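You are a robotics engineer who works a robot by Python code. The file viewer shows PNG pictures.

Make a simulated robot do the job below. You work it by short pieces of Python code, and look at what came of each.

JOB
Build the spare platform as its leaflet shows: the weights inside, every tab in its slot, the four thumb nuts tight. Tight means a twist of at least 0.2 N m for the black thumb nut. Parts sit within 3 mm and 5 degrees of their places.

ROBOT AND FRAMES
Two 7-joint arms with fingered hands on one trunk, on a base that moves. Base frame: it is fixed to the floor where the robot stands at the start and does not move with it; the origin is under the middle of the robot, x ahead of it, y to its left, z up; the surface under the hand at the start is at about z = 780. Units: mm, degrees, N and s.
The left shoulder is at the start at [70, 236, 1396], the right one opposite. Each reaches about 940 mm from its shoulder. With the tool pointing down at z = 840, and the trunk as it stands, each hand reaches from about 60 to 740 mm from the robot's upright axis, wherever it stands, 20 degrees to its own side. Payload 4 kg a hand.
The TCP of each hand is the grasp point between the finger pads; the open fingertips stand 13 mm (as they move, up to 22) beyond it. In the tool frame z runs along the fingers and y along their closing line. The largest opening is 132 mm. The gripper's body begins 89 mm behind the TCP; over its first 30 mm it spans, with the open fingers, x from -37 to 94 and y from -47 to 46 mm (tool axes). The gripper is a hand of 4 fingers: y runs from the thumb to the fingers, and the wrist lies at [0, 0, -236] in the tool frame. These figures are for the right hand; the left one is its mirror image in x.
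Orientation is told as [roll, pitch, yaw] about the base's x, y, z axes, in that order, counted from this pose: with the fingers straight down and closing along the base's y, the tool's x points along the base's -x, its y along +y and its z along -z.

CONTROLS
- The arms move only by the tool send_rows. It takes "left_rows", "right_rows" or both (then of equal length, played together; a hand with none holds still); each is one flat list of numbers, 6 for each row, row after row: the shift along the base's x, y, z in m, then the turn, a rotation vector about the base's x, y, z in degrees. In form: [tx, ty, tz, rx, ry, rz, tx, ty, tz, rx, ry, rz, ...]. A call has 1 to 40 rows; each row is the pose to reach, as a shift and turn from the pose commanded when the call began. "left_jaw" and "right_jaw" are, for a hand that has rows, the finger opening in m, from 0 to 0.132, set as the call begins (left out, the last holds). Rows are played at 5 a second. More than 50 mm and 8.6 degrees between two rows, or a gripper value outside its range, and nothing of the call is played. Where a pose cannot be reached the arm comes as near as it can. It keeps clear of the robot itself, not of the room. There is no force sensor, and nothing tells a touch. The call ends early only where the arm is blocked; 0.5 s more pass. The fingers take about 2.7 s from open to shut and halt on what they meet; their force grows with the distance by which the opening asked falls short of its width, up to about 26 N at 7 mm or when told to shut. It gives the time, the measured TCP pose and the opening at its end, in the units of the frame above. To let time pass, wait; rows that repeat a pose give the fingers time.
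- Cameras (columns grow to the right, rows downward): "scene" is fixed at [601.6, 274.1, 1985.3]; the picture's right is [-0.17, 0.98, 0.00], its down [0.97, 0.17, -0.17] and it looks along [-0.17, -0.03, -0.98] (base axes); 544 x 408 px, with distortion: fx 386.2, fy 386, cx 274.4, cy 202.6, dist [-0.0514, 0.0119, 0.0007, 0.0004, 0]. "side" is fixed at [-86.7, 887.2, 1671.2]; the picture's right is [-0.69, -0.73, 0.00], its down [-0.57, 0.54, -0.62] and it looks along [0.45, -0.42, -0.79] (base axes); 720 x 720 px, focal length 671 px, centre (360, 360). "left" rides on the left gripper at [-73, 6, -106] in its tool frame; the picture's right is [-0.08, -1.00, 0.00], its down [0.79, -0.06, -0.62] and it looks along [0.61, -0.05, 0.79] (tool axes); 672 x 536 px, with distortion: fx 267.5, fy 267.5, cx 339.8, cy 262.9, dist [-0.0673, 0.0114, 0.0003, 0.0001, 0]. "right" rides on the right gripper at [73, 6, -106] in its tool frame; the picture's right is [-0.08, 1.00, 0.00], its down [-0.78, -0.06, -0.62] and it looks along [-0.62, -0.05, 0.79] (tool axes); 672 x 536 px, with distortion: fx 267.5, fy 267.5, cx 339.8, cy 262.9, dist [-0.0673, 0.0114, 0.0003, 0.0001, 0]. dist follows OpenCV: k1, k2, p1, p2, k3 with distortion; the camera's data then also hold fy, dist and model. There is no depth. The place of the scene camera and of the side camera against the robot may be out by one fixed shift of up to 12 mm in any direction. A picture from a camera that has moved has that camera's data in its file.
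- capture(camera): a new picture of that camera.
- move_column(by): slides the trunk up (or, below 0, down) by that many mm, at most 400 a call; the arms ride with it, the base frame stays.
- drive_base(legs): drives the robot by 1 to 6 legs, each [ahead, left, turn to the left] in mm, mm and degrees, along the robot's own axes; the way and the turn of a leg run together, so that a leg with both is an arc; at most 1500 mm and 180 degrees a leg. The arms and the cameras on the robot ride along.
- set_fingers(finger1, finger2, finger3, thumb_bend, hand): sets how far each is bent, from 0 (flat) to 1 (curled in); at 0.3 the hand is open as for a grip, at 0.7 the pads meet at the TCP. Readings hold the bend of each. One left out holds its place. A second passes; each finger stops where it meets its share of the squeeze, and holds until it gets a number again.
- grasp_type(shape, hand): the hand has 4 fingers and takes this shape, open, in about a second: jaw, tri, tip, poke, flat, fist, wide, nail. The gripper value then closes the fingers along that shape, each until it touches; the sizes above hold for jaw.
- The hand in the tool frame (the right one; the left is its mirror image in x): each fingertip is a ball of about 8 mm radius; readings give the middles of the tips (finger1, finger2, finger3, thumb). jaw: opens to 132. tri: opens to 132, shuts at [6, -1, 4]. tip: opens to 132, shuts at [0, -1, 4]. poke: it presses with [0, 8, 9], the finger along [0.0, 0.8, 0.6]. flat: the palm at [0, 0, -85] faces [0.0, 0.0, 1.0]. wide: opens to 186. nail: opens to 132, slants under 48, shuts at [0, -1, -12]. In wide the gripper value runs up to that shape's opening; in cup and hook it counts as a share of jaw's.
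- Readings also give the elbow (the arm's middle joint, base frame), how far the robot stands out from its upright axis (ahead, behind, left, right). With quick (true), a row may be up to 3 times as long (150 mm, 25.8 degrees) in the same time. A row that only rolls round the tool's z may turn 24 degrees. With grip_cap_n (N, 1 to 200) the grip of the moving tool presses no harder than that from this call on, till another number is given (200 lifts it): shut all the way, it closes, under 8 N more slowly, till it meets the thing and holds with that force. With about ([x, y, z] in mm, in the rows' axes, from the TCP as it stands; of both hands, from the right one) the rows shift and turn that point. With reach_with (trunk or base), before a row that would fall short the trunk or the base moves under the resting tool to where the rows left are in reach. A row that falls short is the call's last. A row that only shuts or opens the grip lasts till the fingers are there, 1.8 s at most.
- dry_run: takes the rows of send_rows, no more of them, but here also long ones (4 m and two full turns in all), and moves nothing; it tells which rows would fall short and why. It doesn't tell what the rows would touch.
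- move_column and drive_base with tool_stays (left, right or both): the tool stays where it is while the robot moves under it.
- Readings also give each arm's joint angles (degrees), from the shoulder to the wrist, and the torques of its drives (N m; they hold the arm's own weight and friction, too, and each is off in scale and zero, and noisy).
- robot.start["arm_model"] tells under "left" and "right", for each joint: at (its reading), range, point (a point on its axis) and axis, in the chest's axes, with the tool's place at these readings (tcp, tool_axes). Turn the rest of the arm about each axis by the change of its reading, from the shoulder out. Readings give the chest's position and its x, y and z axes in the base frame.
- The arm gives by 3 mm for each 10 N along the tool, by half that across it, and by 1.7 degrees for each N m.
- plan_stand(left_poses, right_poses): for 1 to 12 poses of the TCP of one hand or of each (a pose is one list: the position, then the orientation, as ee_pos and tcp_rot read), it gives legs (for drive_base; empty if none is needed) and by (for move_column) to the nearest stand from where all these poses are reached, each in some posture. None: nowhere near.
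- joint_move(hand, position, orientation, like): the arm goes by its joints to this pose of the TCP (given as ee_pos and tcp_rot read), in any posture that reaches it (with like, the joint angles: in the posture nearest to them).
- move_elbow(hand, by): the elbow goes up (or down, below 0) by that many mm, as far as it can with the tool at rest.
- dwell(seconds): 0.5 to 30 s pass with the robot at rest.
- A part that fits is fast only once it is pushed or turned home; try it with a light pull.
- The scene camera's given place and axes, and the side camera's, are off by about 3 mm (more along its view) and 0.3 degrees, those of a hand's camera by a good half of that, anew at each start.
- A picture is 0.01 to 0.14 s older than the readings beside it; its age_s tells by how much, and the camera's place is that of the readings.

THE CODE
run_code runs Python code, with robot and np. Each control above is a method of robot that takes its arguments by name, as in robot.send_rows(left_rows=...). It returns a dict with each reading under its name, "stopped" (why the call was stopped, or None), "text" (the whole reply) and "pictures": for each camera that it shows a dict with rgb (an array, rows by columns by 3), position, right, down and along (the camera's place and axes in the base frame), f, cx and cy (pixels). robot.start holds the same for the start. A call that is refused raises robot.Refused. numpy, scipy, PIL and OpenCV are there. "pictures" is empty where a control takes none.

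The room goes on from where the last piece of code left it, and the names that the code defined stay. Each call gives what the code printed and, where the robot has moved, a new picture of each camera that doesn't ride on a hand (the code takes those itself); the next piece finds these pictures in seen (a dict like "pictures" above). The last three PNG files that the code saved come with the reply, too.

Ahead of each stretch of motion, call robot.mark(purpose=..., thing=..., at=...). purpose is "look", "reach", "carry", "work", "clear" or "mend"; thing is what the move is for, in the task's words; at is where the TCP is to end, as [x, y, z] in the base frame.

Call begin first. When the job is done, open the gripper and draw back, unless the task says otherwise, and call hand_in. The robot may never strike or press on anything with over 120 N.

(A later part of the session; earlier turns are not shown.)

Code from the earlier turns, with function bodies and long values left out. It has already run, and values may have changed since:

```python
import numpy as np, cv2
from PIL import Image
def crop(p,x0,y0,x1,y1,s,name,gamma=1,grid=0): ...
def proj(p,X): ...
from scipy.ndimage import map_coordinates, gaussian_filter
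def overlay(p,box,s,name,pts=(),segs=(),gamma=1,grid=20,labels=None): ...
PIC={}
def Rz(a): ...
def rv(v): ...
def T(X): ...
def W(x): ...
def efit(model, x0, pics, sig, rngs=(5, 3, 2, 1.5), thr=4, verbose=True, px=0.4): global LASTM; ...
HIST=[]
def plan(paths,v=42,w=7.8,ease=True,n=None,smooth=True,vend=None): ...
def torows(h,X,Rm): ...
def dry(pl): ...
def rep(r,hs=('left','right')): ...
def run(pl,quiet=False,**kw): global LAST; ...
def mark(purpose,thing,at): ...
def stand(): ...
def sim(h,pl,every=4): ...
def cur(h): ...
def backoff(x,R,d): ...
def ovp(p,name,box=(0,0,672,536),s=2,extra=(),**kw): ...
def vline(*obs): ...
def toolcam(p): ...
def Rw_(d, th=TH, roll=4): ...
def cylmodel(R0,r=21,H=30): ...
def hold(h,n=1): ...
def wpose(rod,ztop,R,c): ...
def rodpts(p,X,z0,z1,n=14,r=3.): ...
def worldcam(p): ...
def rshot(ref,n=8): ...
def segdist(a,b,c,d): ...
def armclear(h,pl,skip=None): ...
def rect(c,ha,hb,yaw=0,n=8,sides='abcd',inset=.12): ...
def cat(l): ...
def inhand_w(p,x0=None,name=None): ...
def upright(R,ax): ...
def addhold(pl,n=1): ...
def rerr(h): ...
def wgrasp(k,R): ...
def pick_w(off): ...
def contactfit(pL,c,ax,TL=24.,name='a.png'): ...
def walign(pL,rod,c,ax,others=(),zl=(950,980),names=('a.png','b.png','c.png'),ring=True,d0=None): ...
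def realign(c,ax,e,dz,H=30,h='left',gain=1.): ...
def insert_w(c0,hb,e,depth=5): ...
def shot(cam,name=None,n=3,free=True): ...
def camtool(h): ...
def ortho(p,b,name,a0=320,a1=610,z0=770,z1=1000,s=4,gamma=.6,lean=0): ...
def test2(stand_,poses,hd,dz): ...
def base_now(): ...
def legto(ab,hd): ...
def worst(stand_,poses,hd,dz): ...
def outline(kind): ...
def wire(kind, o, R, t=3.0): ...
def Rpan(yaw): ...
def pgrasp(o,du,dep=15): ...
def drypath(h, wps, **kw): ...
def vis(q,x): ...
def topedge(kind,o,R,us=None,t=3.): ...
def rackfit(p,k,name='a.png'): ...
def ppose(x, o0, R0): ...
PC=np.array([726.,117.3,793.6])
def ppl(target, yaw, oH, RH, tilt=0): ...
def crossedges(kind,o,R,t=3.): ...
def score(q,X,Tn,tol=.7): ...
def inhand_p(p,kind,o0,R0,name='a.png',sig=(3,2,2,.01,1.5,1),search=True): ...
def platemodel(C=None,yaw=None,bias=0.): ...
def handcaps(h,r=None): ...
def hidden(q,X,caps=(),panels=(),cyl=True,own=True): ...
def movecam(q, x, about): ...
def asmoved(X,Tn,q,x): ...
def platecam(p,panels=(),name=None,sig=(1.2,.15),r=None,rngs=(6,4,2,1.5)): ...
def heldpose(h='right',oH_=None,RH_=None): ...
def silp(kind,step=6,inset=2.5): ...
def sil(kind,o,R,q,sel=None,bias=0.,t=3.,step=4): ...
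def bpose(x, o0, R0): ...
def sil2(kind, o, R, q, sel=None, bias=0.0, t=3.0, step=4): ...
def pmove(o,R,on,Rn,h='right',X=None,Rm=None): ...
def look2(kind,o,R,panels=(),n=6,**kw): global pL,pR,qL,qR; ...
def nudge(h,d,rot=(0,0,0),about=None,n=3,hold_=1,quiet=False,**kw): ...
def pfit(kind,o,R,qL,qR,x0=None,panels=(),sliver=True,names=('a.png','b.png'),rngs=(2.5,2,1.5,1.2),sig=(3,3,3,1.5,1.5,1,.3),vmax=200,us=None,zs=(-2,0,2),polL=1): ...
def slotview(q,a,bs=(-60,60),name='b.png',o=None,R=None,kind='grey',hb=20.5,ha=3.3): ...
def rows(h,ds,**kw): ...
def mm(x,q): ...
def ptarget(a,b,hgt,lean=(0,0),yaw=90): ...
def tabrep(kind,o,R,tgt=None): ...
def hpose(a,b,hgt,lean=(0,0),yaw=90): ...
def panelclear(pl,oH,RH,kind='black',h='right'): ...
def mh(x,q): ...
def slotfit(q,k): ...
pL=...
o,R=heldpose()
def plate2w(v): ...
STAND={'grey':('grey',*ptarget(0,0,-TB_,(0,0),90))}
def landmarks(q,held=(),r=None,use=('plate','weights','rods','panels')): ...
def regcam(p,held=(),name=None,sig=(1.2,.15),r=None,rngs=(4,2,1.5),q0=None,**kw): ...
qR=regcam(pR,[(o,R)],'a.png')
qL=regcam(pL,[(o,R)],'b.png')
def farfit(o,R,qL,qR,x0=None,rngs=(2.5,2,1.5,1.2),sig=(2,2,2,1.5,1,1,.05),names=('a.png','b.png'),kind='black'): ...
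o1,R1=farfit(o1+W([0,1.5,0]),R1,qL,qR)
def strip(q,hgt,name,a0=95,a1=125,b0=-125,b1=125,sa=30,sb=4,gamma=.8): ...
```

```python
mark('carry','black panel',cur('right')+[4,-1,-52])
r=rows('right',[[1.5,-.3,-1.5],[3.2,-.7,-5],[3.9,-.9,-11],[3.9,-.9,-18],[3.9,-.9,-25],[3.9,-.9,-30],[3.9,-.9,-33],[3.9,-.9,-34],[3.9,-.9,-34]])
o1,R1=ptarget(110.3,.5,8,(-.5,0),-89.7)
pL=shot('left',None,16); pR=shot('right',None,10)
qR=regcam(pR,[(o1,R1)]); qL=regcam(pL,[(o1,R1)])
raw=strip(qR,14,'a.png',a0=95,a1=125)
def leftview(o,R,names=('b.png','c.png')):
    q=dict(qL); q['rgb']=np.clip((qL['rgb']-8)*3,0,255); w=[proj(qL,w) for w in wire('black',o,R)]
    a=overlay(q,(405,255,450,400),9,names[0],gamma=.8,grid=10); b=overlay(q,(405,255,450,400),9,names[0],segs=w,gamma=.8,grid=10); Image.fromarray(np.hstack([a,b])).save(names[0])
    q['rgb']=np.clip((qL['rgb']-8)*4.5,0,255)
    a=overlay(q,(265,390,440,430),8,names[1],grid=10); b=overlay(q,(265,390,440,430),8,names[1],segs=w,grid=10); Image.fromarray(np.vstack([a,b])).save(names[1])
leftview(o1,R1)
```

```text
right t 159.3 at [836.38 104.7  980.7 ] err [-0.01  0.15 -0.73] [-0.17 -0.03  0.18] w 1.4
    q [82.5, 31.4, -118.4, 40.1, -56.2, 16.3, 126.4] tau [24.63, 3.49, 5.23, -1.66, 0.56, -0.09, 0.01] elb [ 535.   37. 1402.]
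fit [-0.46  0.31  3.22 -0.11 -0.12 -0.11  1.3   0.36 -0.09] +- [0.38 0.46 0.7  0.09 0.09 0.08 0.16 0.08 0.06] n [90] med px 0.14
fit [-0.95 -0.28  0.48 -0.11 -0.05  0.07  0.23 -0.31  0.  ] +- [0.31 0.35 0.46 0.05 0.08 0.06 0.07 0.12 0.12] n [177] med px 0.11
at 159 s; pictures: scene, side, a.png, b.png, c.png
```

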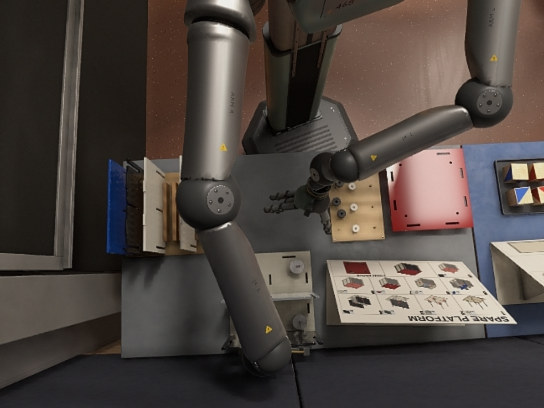

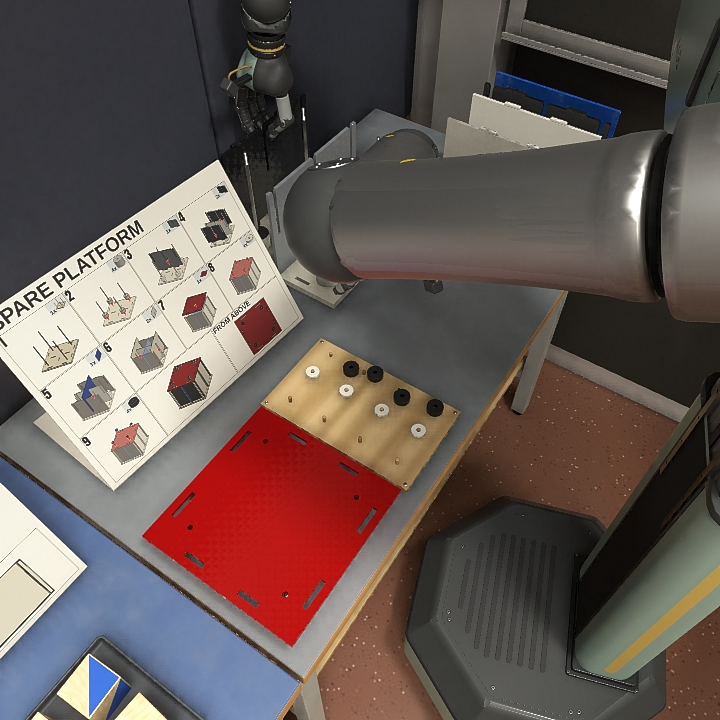

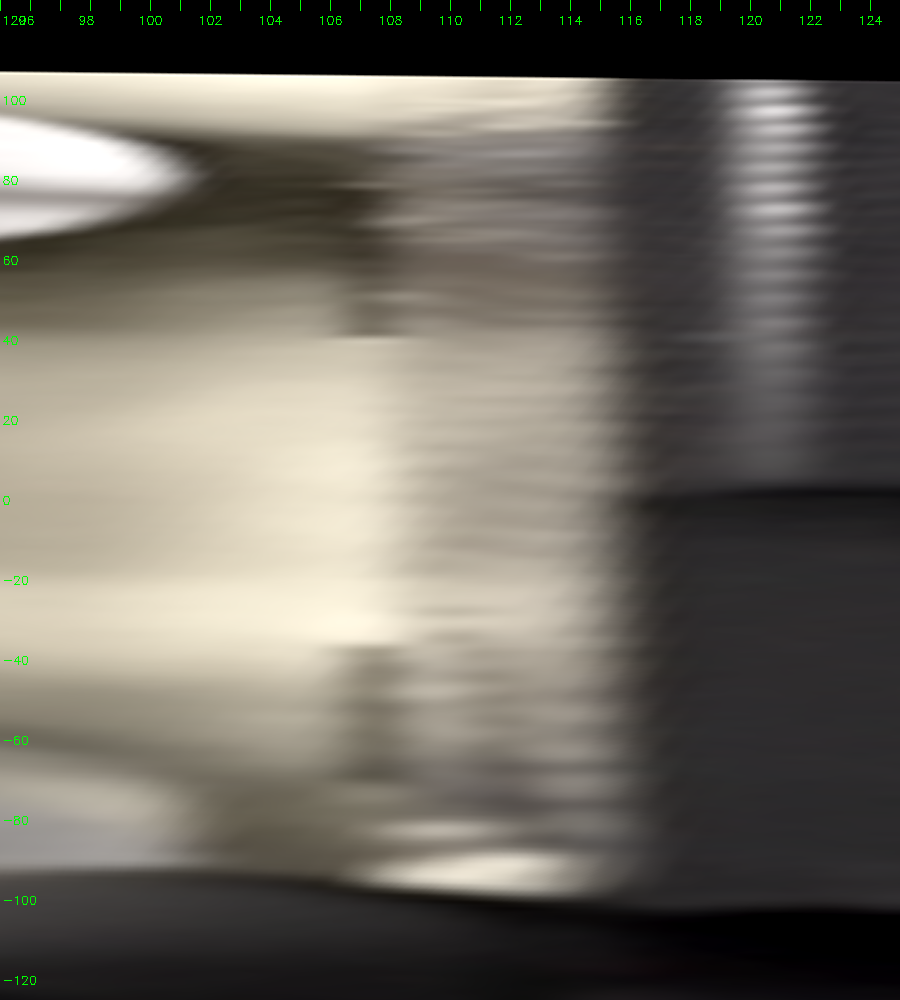

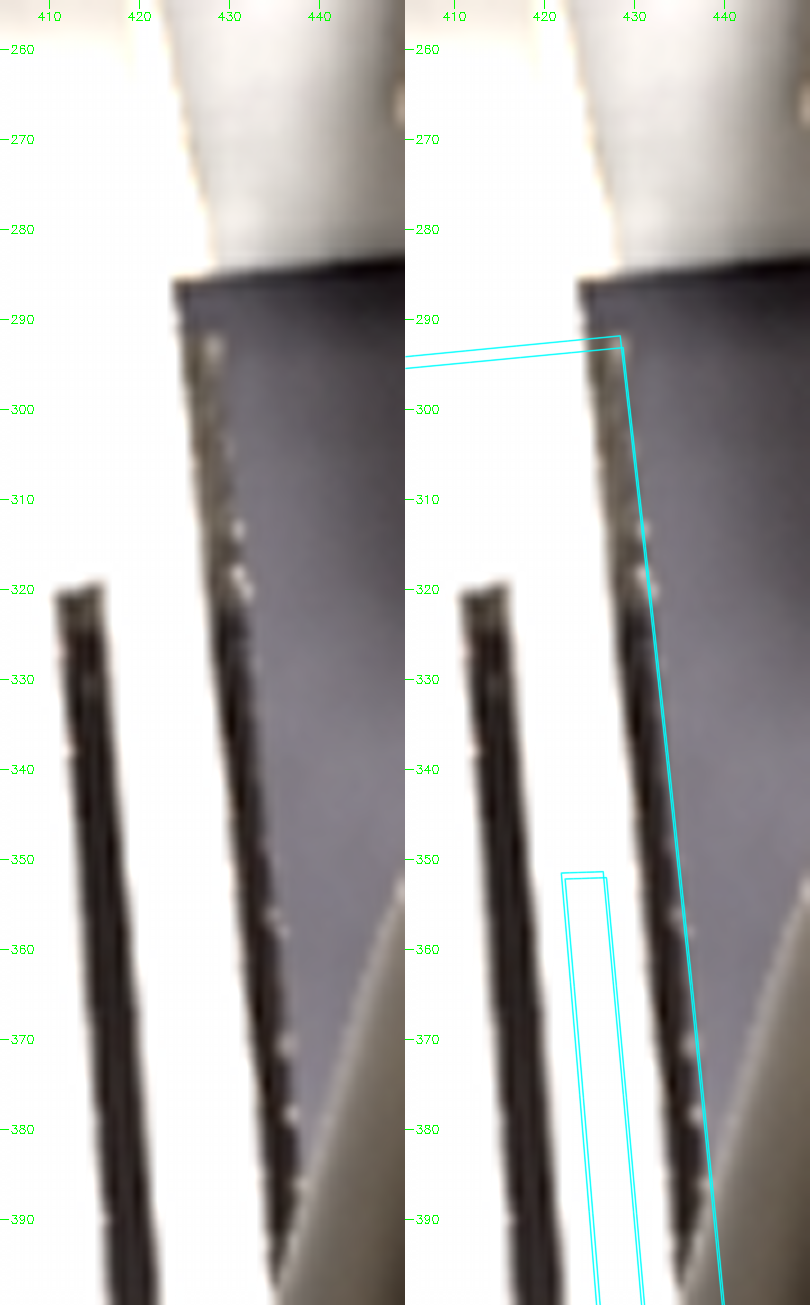

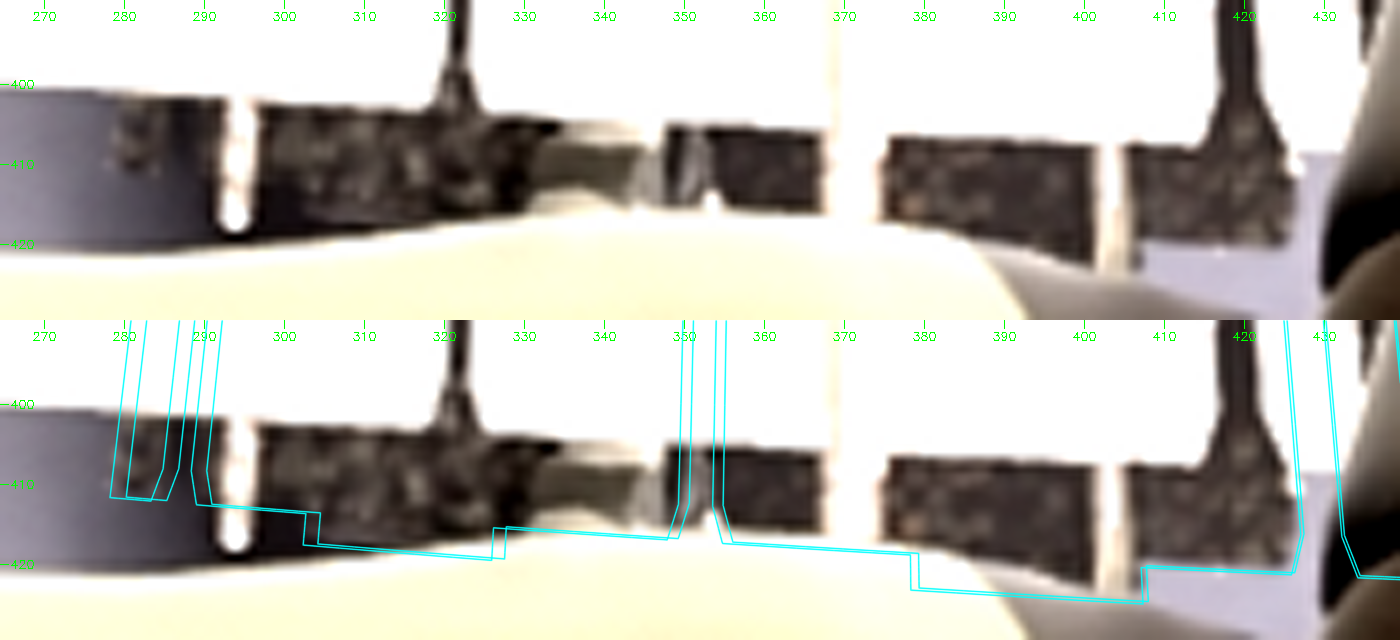

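```python
def endprofile(q,o,R,vs,u0=-125,y=0,ch=None,half=7):
    # brightness across the panel's end, in mm along b
    out=[]; s=np.arange(-half,half+.01,.25); img=q['rgb'] if ch is None else (q['rgb']@np.array(ch))[...,None]
    for v0,v1 in vs:
        vv=np.linspace(v0,v1,40); S,V=np.meshgrid(s,vv)
        X=o+np.c_[u0-S.ravel(),0*S.ravel()+y,V.ravel()]@R.T; uv=proj(q,X)
        val=np.mean([map_coordinates(img[...,c],[uv[:,1],uv[:,0]],order=3,mode='nearest') for c in range(img.shape[2])],0).reshape(S.shape)
        out.append(np.median(val,0))
    return s,np.array(out)
def mid(s,pr,lo=(-3,-2),hi=(2.5,4.5)):
    a=pr[(s>=lo[0])&(s<=lo[1])].mean(); b=pr[(s>=hi[0])&(s<=hi[1])].mean(); k=(s>=lo[1])&(s<=hi[0])
    return round(s[k][0]+np.trapezoid((b-pr[k])/(b-a),s[k]),2),round(a,1),round(b,1)
vs=[(3,25),(25,45),(50,75),(75,100),(100,125),(120,140)]
for ch in(None,(-.5,-.5,1)):
    s,prs=endprofile(qL,o1,R1,vs,ch=ch); print([mid(s,p_) for p_ in prs])
s,prs=endprofile(qL,o1,R1,[(50,140)]); print(np.round(prs[0][::2],1))
s,prs=endprofile(qL,o1,R1,[(165,175)],u0=-106.7); print('slot inner',mid(s,prs[0]))
s,prs=endprofile(qL,o1,R1,[(168,180)],u0=125,y=-3); print('right end',mid(s,prs[0],(-5,-2.5),(2,4)),np.round(prs[0][::2],1))
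oG,RG=STAND['grey'][1:]; s,prs=endprofile(qL,oG,RG@Rz(180),[(45,75)]); print('grey',mid(s,prs[0]))
```

```text
[(np.float64(-0.28), np.float64(33.3), np.float64(39.0)), (np.float64(-1.11), np.float64(32.3), np.float64(42.2)), (np.float64(-0.63), np.float64(17.8), np.float64(44.8)), (np.float64(-0.77), np.float64(18.1), np.float64(44.2)), (np.float64(-0.86), np.float64(18.3), np.float64(45.1)), (np.float64(-1.11), np.float64(18.5), np.float64(47.0))]
[(np.float64(-0.06), np.float64(-4.3), np.float64(1.6)), (np.float64(0.18), np.float64(-4.1), np.float64(1.8)), (np.float64(-0.01), np.float64(-1.2), np.float64(2.3)), (np.float64(-0.09), np.float64(-1.3), np.float64(2.4)), (np.float64(0.1), np.float64(-1.7), np.float64(2.3)), (np.float64(-25.25), np.float64(-1.8), np.float64(-1.5))]
[80.1 62.3 44.4 29.9 20.4 16.  14.6 15.3 16.6 18.  19.8 24.1 28.7 35.  39.9 43.1 44.7 45.3 44.9 44.5 44.4 44.5 44.4 44.5 44.7 44.8 44.8 44.8 44.9]
slot inner (np.float64(-1.94), np.float64(27.6), np.float64(52.7))
right end (np.float64(1.2), np.float64(30.4), np.float64(24.3)) [32.3 32.  31.7 31.4 31.1 30.8 30.6 30.2 30.  29.9 30.1 30.2 30.3 30.3 29.9 29.2 28.6 27.4 26.1 24.8 24.1 23.7 23.1 22.6 21.9 21.2 20.4 19.8 19.4]
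grey (np.float64(-0.07), np.float64(109.7), np.float64(35.4))
at 159 s; pictures: none, as the robot has not moved
```

```python
r=rows('right',[[-.7,-.2,-1.5],[-1.4,-.4,-3.5],[-1.6,-.5,-5.2],[-1.6,-.5,-5.8],[-1.6,-.5,-5.8]])
def farlook(o1,R1,hg,n=16):
    global pL,pR,qL,qR,raw
    pL=shot('left',None,n); pR=shot('right',None,10)
    qR=regcam(pR,[(o1,R1)],use=('weights','rods','panels')); qL=regcam(pL,[(o1,R1)])
    raw=strip(qR,hg,'a.png',a0=95,a1=125); leftview(o1,R1)
    vs=[(3,20),(50,75),(75,100),(100,125),(120,140)]
    s,prs=endprofile(qL,o1,R1,vs); print([float(mid(s,p_)[0]) for p_ in prs])
    a=np.arange(95,125,1/30); b=np.arange(125,-125,-.25); g=raw.mean(2)
    for b0,b1 in[(42,56),(0,30),(-30,0),(-66,-44)]:
        pr=g[(b>b0)&(b<b1)].mean(0); print((b0,b1),np.round(np.interp(np.arange(104,112.1,.5),a,pr)).astype(int))
o1,R1=ptarget(110,0,1.8,(-.5,-.4),-89.8); farlook(o1,R1,2)
```

```text
right t 160.4 at [834.39 104.95 974.8 ] err [-0.41  0.9  -0.83] [-0.17 -0.03  0.18] w 1.8
    q [81.9, 31.5, -118.1, 40.2, -55.7, 15.9, 126.5] tau [25.12, 3.76, 4.79, -1.25, 0.44, -0.03, 0.03] elb [ 529.   38. 1398.]
fit [-0.24 -0.43 -0.16 -0.05 -0.07 -0.06  0.25  0.02 -0.14] +- [0.35 0.45 0.71 0.1  0.09 0.07 0.15 0.08 0.06] n [66] med px 0.09
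fit [-0.98 -0.33  0.55 -0.1  -0.05  0.07  0.24 -0.31  0.03] +- [0.31 0.35 0.46 0.05 0.08 0.06 0.06 0.12 0.12] n [178] med px 0.1
[-0.98, -0.1, -0.16, -0.02, -0.08]
(42, 56) [87 88 88 85 79 73 70 71 75 77 77 75 72 68 62 53 45]
(0, 30) [144 146 147 149 149 148 143 136 128 120 115 111 107 101  92  79  65]
(-30, 0) [144 146 148 149 150 149 145 139 131 123 117 113 109 104  96  85  71]
(-66, -44) [103 103 101  96  88  79  72  71  76  84  91  95  95  92  87  80  70]
at 160 s; pictures: scene, side, a.png, b.png, c.png
```

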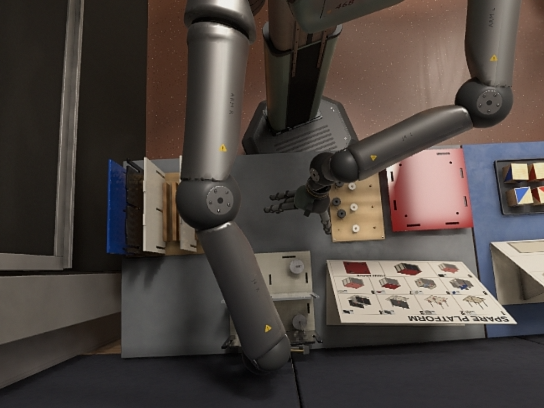

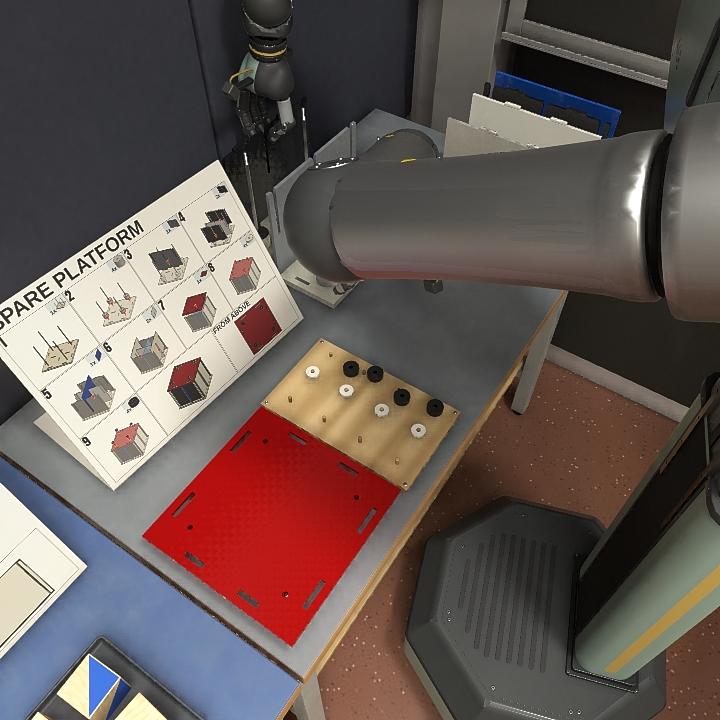

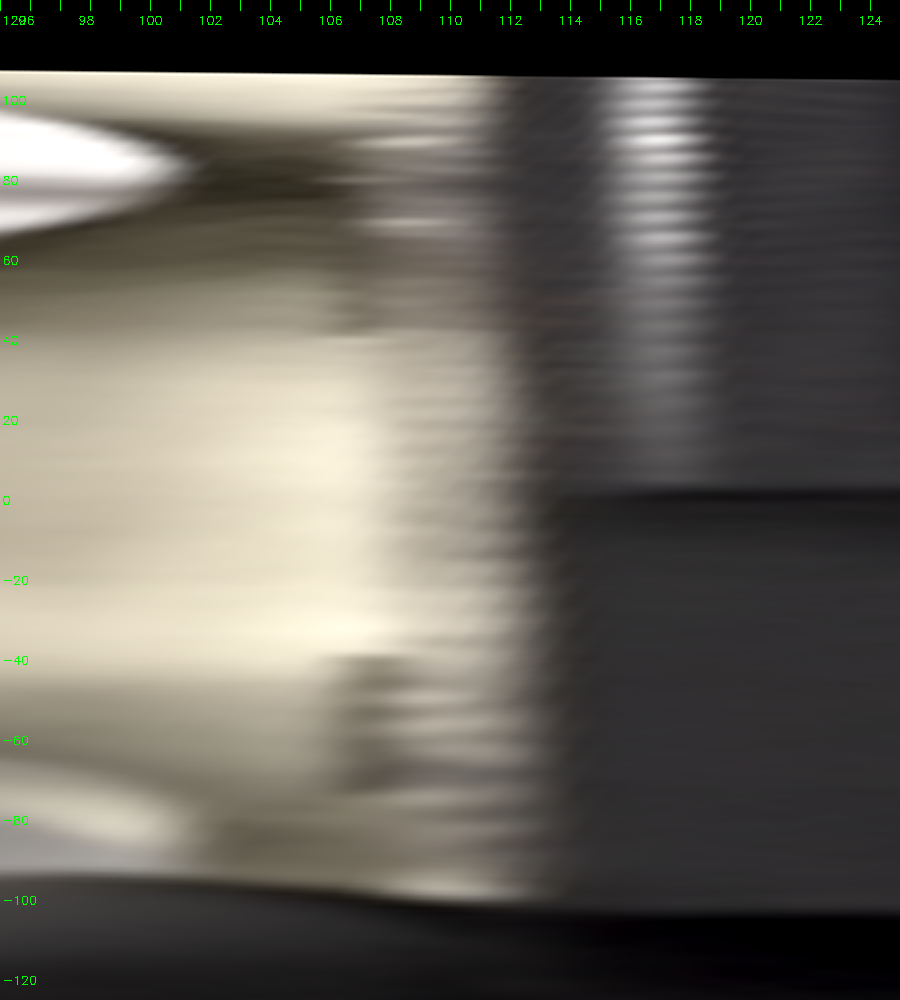

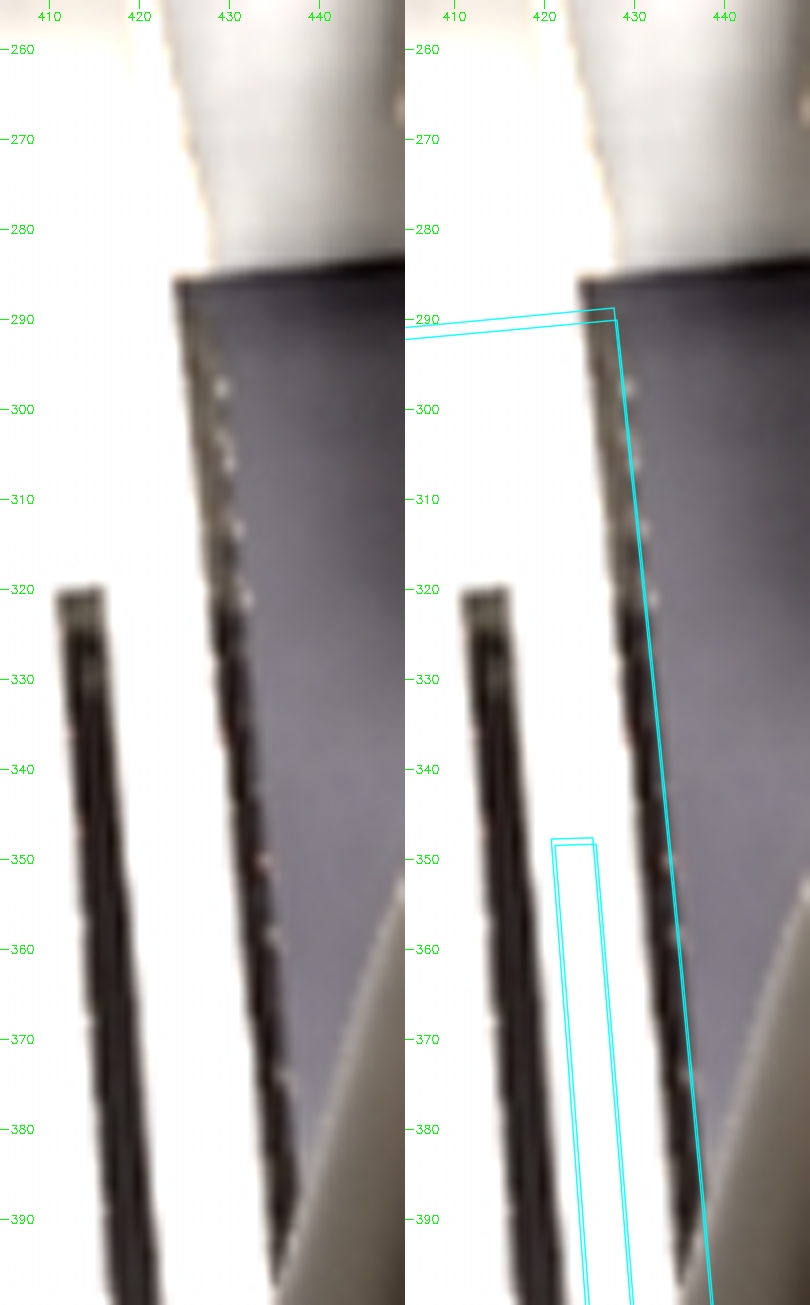

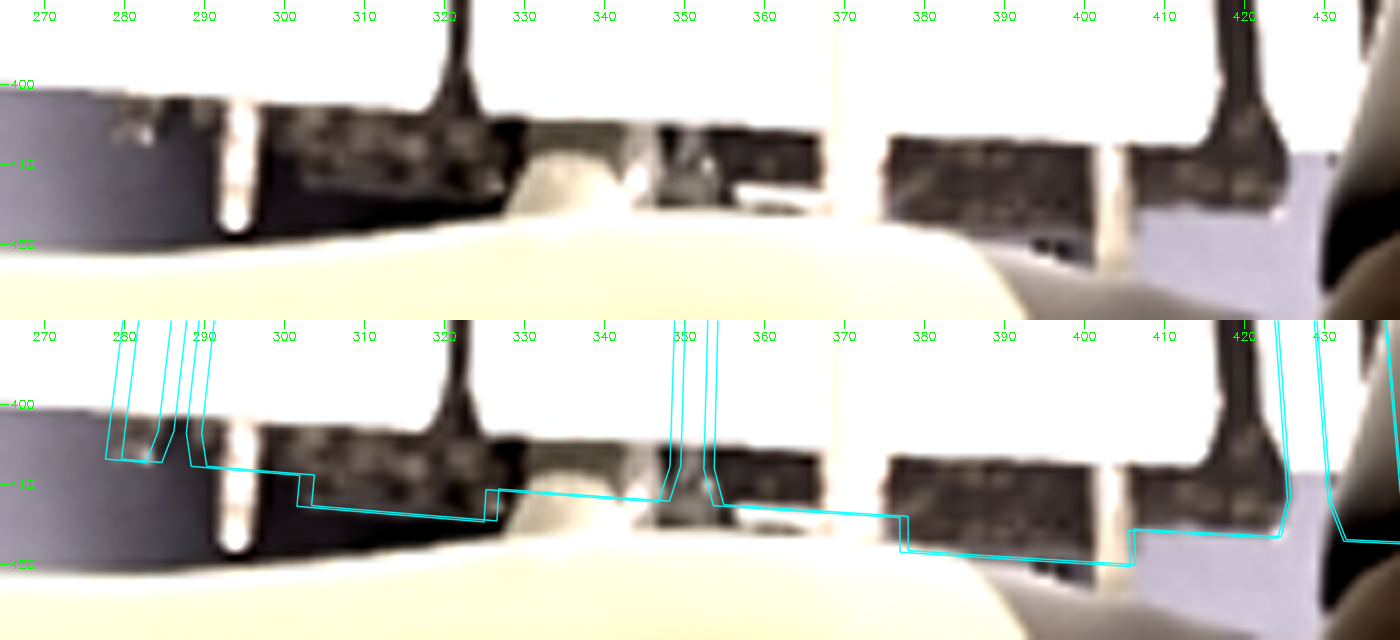

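```python
rp=[p_ for p_ in PIC.values() if p_['cam']=='right'][-4:]
for p_ in rp:
    tq=toolcam(p_); g=p_['rgb'].mean(2)
    def edge(row,c0,c1,sg):
        pr=gaussian_filter(g[row-4:row+5].mean(0),1.0,order=1)*sg; i=c0+np.argmax(pr[c0:c1]); a,b,c=pr[i-1:i+2]; return round(i+.5*(a-c)/(a-2*b+c),2)
    print(p_['name'],np.round(T(p_['tcp']),1),'top right',[edge(r_,c,c+14,1) for r_,c in((20,322),(110,331),(160,334))],'top left',[edge(r_,c,c+12,-1) for r_,c in((20,302),(110,312),(160,319),(345,338))],'sliver',[edge(r_,c,c+9,-1) for r_,c in((115,306),(155,311))])
def topz(q,o,R):
    out=[]
    for u0,u1,v in[(-102,-84,182),(-70,-44,187.5),(44,76,187.5),(116,123,182)]:
        s=np.arange(-6,6.01,.25); S,U=np.meshgrid(s,np.linspace(u0,u1,30)); uv=proj(q,o+np.c_[U.ravel(),0*U.ravel(),v+S.ravel()]@R.T)
        pr=map_coordinates(q['rgb'].mean(2),[uv[:,1],uv[:,0]],order=3).reshape(S.shape).mean(0); out.append([float(v_) for v_ in mid(s,pr,(-5,-2.5),(2.5,4))])
    return out
print(topz(qL,o1,R1))
```

```text
R_80 [ 474.2  -54.4 1027. ] top right [np.float64(329.25), np.float64(336.64), np.float64(339.72)] top left [np.float64(306.15), np.float64(316.65), np.float64(322.85), np.float64(345.35)] sliver [np.float64(313.05), np.float64(318.13)]
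R_82 [ 833.1  108.3 1015.9] top right [np.float64(330.82), np.float64(338.35), np.float64(341.26)] top left [np.float64(307.48), np.float64(318.37), np.float64(324.13), np.float64(346.73)] sliver [np.float64(311.56), np.float64(316.53)]
R_84 [837.1 106.1 981.1] top right [np.float64(331.13), np.float64(338.68), np.float64(341.9)] top left [np.float64(307.62), np.float64(318.24), np.float64(324.13), np.float64(346.92)] sliver [np.float64(311.58), np.float64(316.76)]
R_86 [835.1 106.3 975. ] top right [np.float64(328.98), np.float64(337.07), np.float64(340.71)] top left [np.float64(305.29), np.float64(316.79), np.float64(323.03), np.float64(346.7)] sliver [np.float64(313.49), np.float64(319.21)]
[[-0.46, 24.1, 52.7], [0.28, 23.1, 60.3], [0.68, 17.9, 10.6], [17.28, 29.3, 27.8]]
at 160 s; pictures: none, as the robot has not moved
```

```python
print([np.array(r_['right_fingertips']).round(1).tolist() for r_,c_ in HIST[-3:]])
r=nudge('right',[0,0,1.0],rot=(0,0,-.3),about=plate2w([110,0,0]),n=2)
def inhandpx(p_):
    g=p_['rgb'].mean(2)
    def edge(row,c0,c1,sg):
        pr=gaussian_filter(g[row-4:row+5].mean(0),1.0,order=1)*sg; i=c0+np.argmax(pr[c0:c1]); a,b,c=pr[i-1:i+2]; return round(float(i+.5*(a-c)/(a-2*b+c)),2)
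    print(p_['name'],np.round(T(p_['tcp']),1),'top right',[edge(r_,c,c+14,1) for r_,c in((20,322),(110,331),(160,334))],'top left',[edge(r_,c,c+12,-1) for r_,c in((20,302),(110,312),(160,319),(345,338))],'sliver',[edge(r_,c,c+9,-1) for r_,c in((115,306),(155,311))])
o1,R1=ptarget(110,0,2.5,(-.5,-.4),-90); farlook(o1,R1,2); inhandpx(pR); print(topz(qL,o1,R1))
```

```text
[[[22.9, 7.3, 5.1], [0.6, 7.0, 4.6], [-22.6, 6.8, 5.3], [0.1, -11.4, 2.3]], [[22.9, 7.3, 5.1], [0.6, 7.0, 4.6], [-22.6, 6.8, 5.3], [0.1, -11.4, 2.3]], [[23.2, 6.0, 5.1], [0.6, 7.0, 4.6], [-22.6, 6.8, 5.3], [0.1, -11.4, 2.3]]]
right t 161.1 at [835.26 106.09 977.1 ] err [0.54 2.03 0.47] [-0.17 -0.03 -0.12] w 1.8
    q [82.0, 31.5, -117.9, 40.3, -56.1, 15.7, 126.9] tau [25.02, 2.61, 4.79, -2.1, 0.31, 0.0, 0.02] elb [ 531.   35. 1401.]
fit [-1.1  -0.14 -0.62  0.   -0.    0.04  0.25  0.03 -0.1 ] +- [0.33 0.4  0.75 0.09 0.08 0.07 0.15 0.08 0.06] n [73] med px 0.13
fit [-0.94 -0.35  0.53 -0.1  -0.05  0.07  0.24 -0.3   0.02] +- [0.31 0.35 0.46 0.05 0.08 0.06 0.06 0.12 0.11] n [177] med px 0.11
[0.53, 0.66, 1.0, 0.91, 1.0]
(42, 56) [93 95 96 95 92 88 83 80 77 75 74 73 72 70 65 57 49]
(0, 30) [144 146 146 145 140 134 126 119 114 111 109 107 104  99  90  78  65]
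(-30, 0) [147 148 148 147 142 135 127 120 115 112 111 110 107 101  91  78  62]
(-66, -44) [112 113 113 112 110 106 102  98  94  91  90  89  87  84  77  67  56]
R_88 [835.7 106.8 977.3] top right [328.98, 337.15, 340.78] top left [305.29, 316.81, 323.06, 346.86] sliver [312.36, 317.78]
[[0.55, 23.3, 51.3], [-0.19, 19.0, 59.6], [1.48, 18.1, 12.2], [-2.92, 22.7, 26.9]]
at 161 s; pictures: scene, side, a.png, b.png, c.png
```

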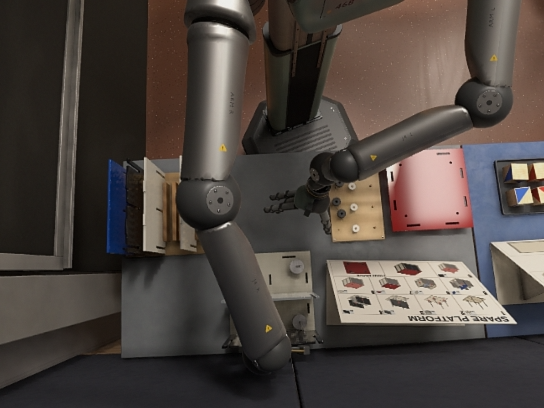

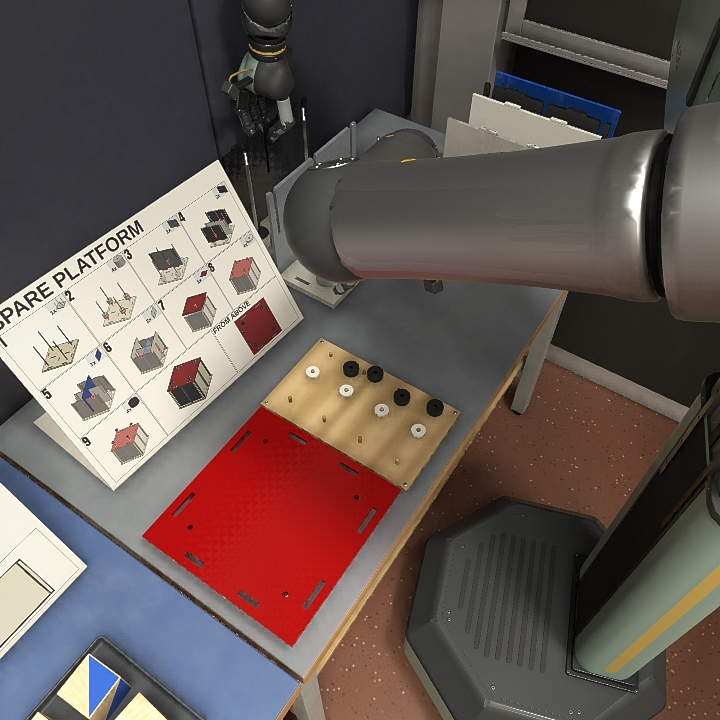

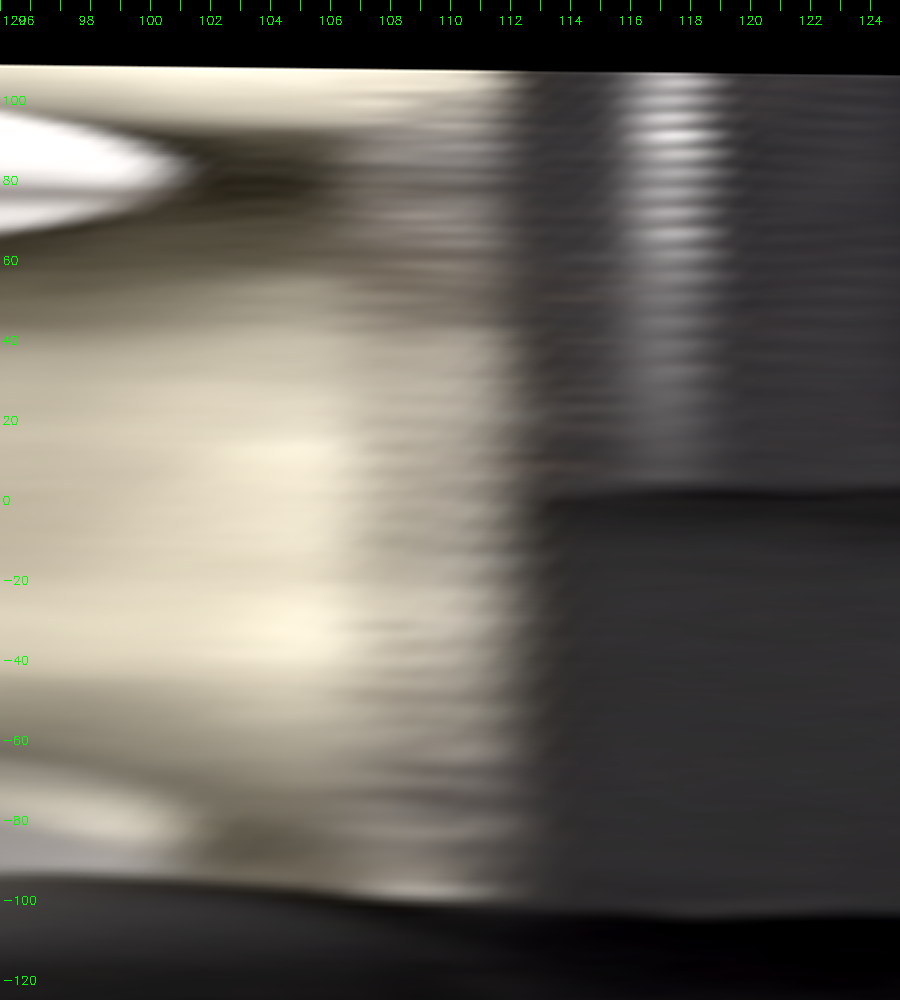

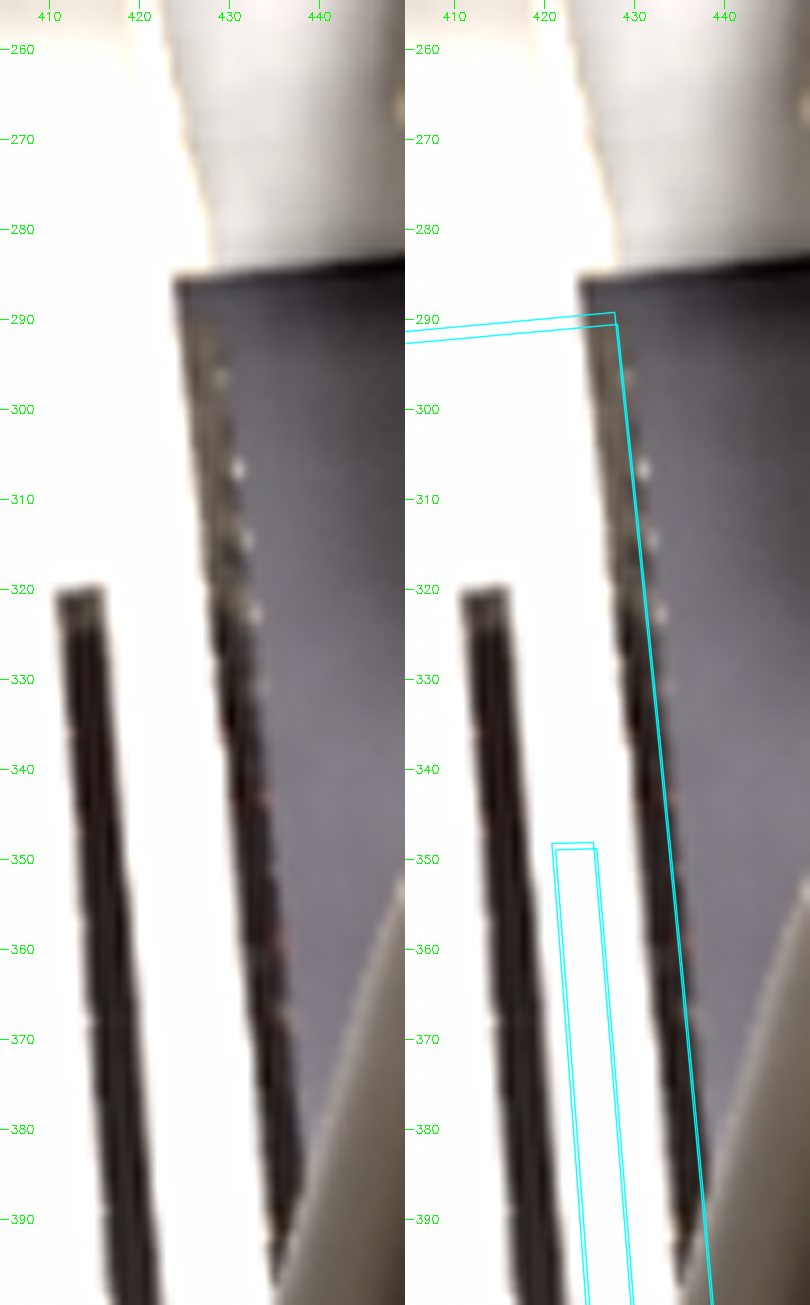

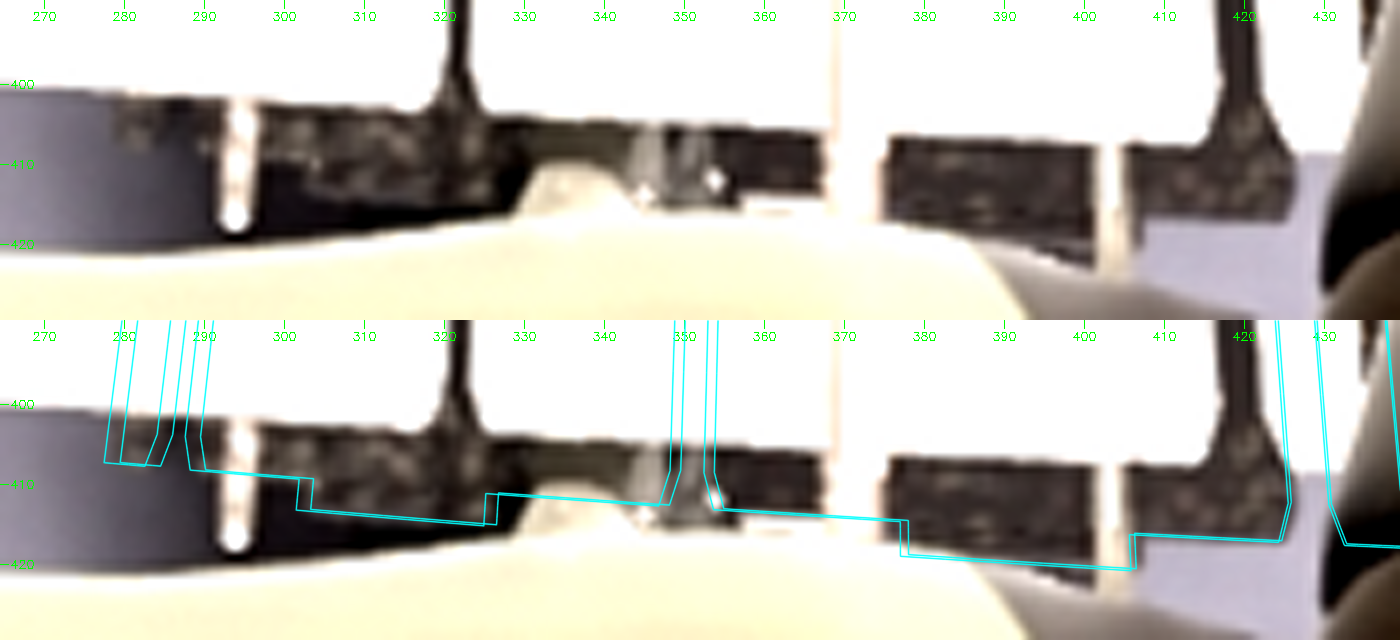

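```python
r=rows('right',[[.25,-.25,-.7],[.25,-.25,-1.4],[.25,-.25,-1.4]])
o1,R1=ptarget(110,0,1,(-.5,-.4),-90); farlook(o1,R1,2); inhandpx(pR); print(topz(qL,o1,R1))
```

```text
right t 161.9 at [835.47 105.22 975.3 ] err [0.5  1.41 0.07] [-0.17 -0.03 -0.12] w 1.8
    q [81.8, 31.2, -118.1, 39.4, -55.9, 16.1, 126.7] tau [24.75, 2.62, 4.22, -1.94, 0.5, 0.06, 0.0] elb [ 534.   42. 1400.]
fit [ 0.08 -0.08 -0.8  -0.12 -0.07  0.01  0.25  0.04 -0.11] +- [0.36 0.46 0.77 0.1  0.09 0.07 0.15 0.08 0.06] n [72] med px 0.11
fit [-1.03 -0.3   0.5  -0.1  -0.05  0.07  0.24 -0.3   0.  ] +- [0.32 0.35 0.46 0.05 0.08 0.06 0.06 0.12 0.11] n [179] med px 0.1
[-0.67, -0.05, 0.04, 0.05, 0.01]
(42, 56) [87 88 88 87 83 79 76 76 77 77 76 75 73 72 70 66 59]
(0, 30) [145 147 148 149 148 143 137 129 121 116 113 110 109 106 101  93  82]
(-30, 0) [147 149 150 151 149 145 138 129 122 117 114 112 111 108 103  94  81]
(-66, -44) [106 106 106 103 100  96  93  93  93  93  92  92  91  89  86  80  70]
R_90 [835.2 106.1 975.5] top right [328.98, 337.16, 340.77] top left [314.25, 316.83, 323.11, 346.99] sliver [312.21, 317.75]
[[0.28, 23.0, 52.3], [0.8, 22.7, 55.6], [1.1, 20.8, 8.3], [-3.45, 21.9, 28.0]]
at 162 s; pictures: scene, side, a.png, b.png, c.png
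```

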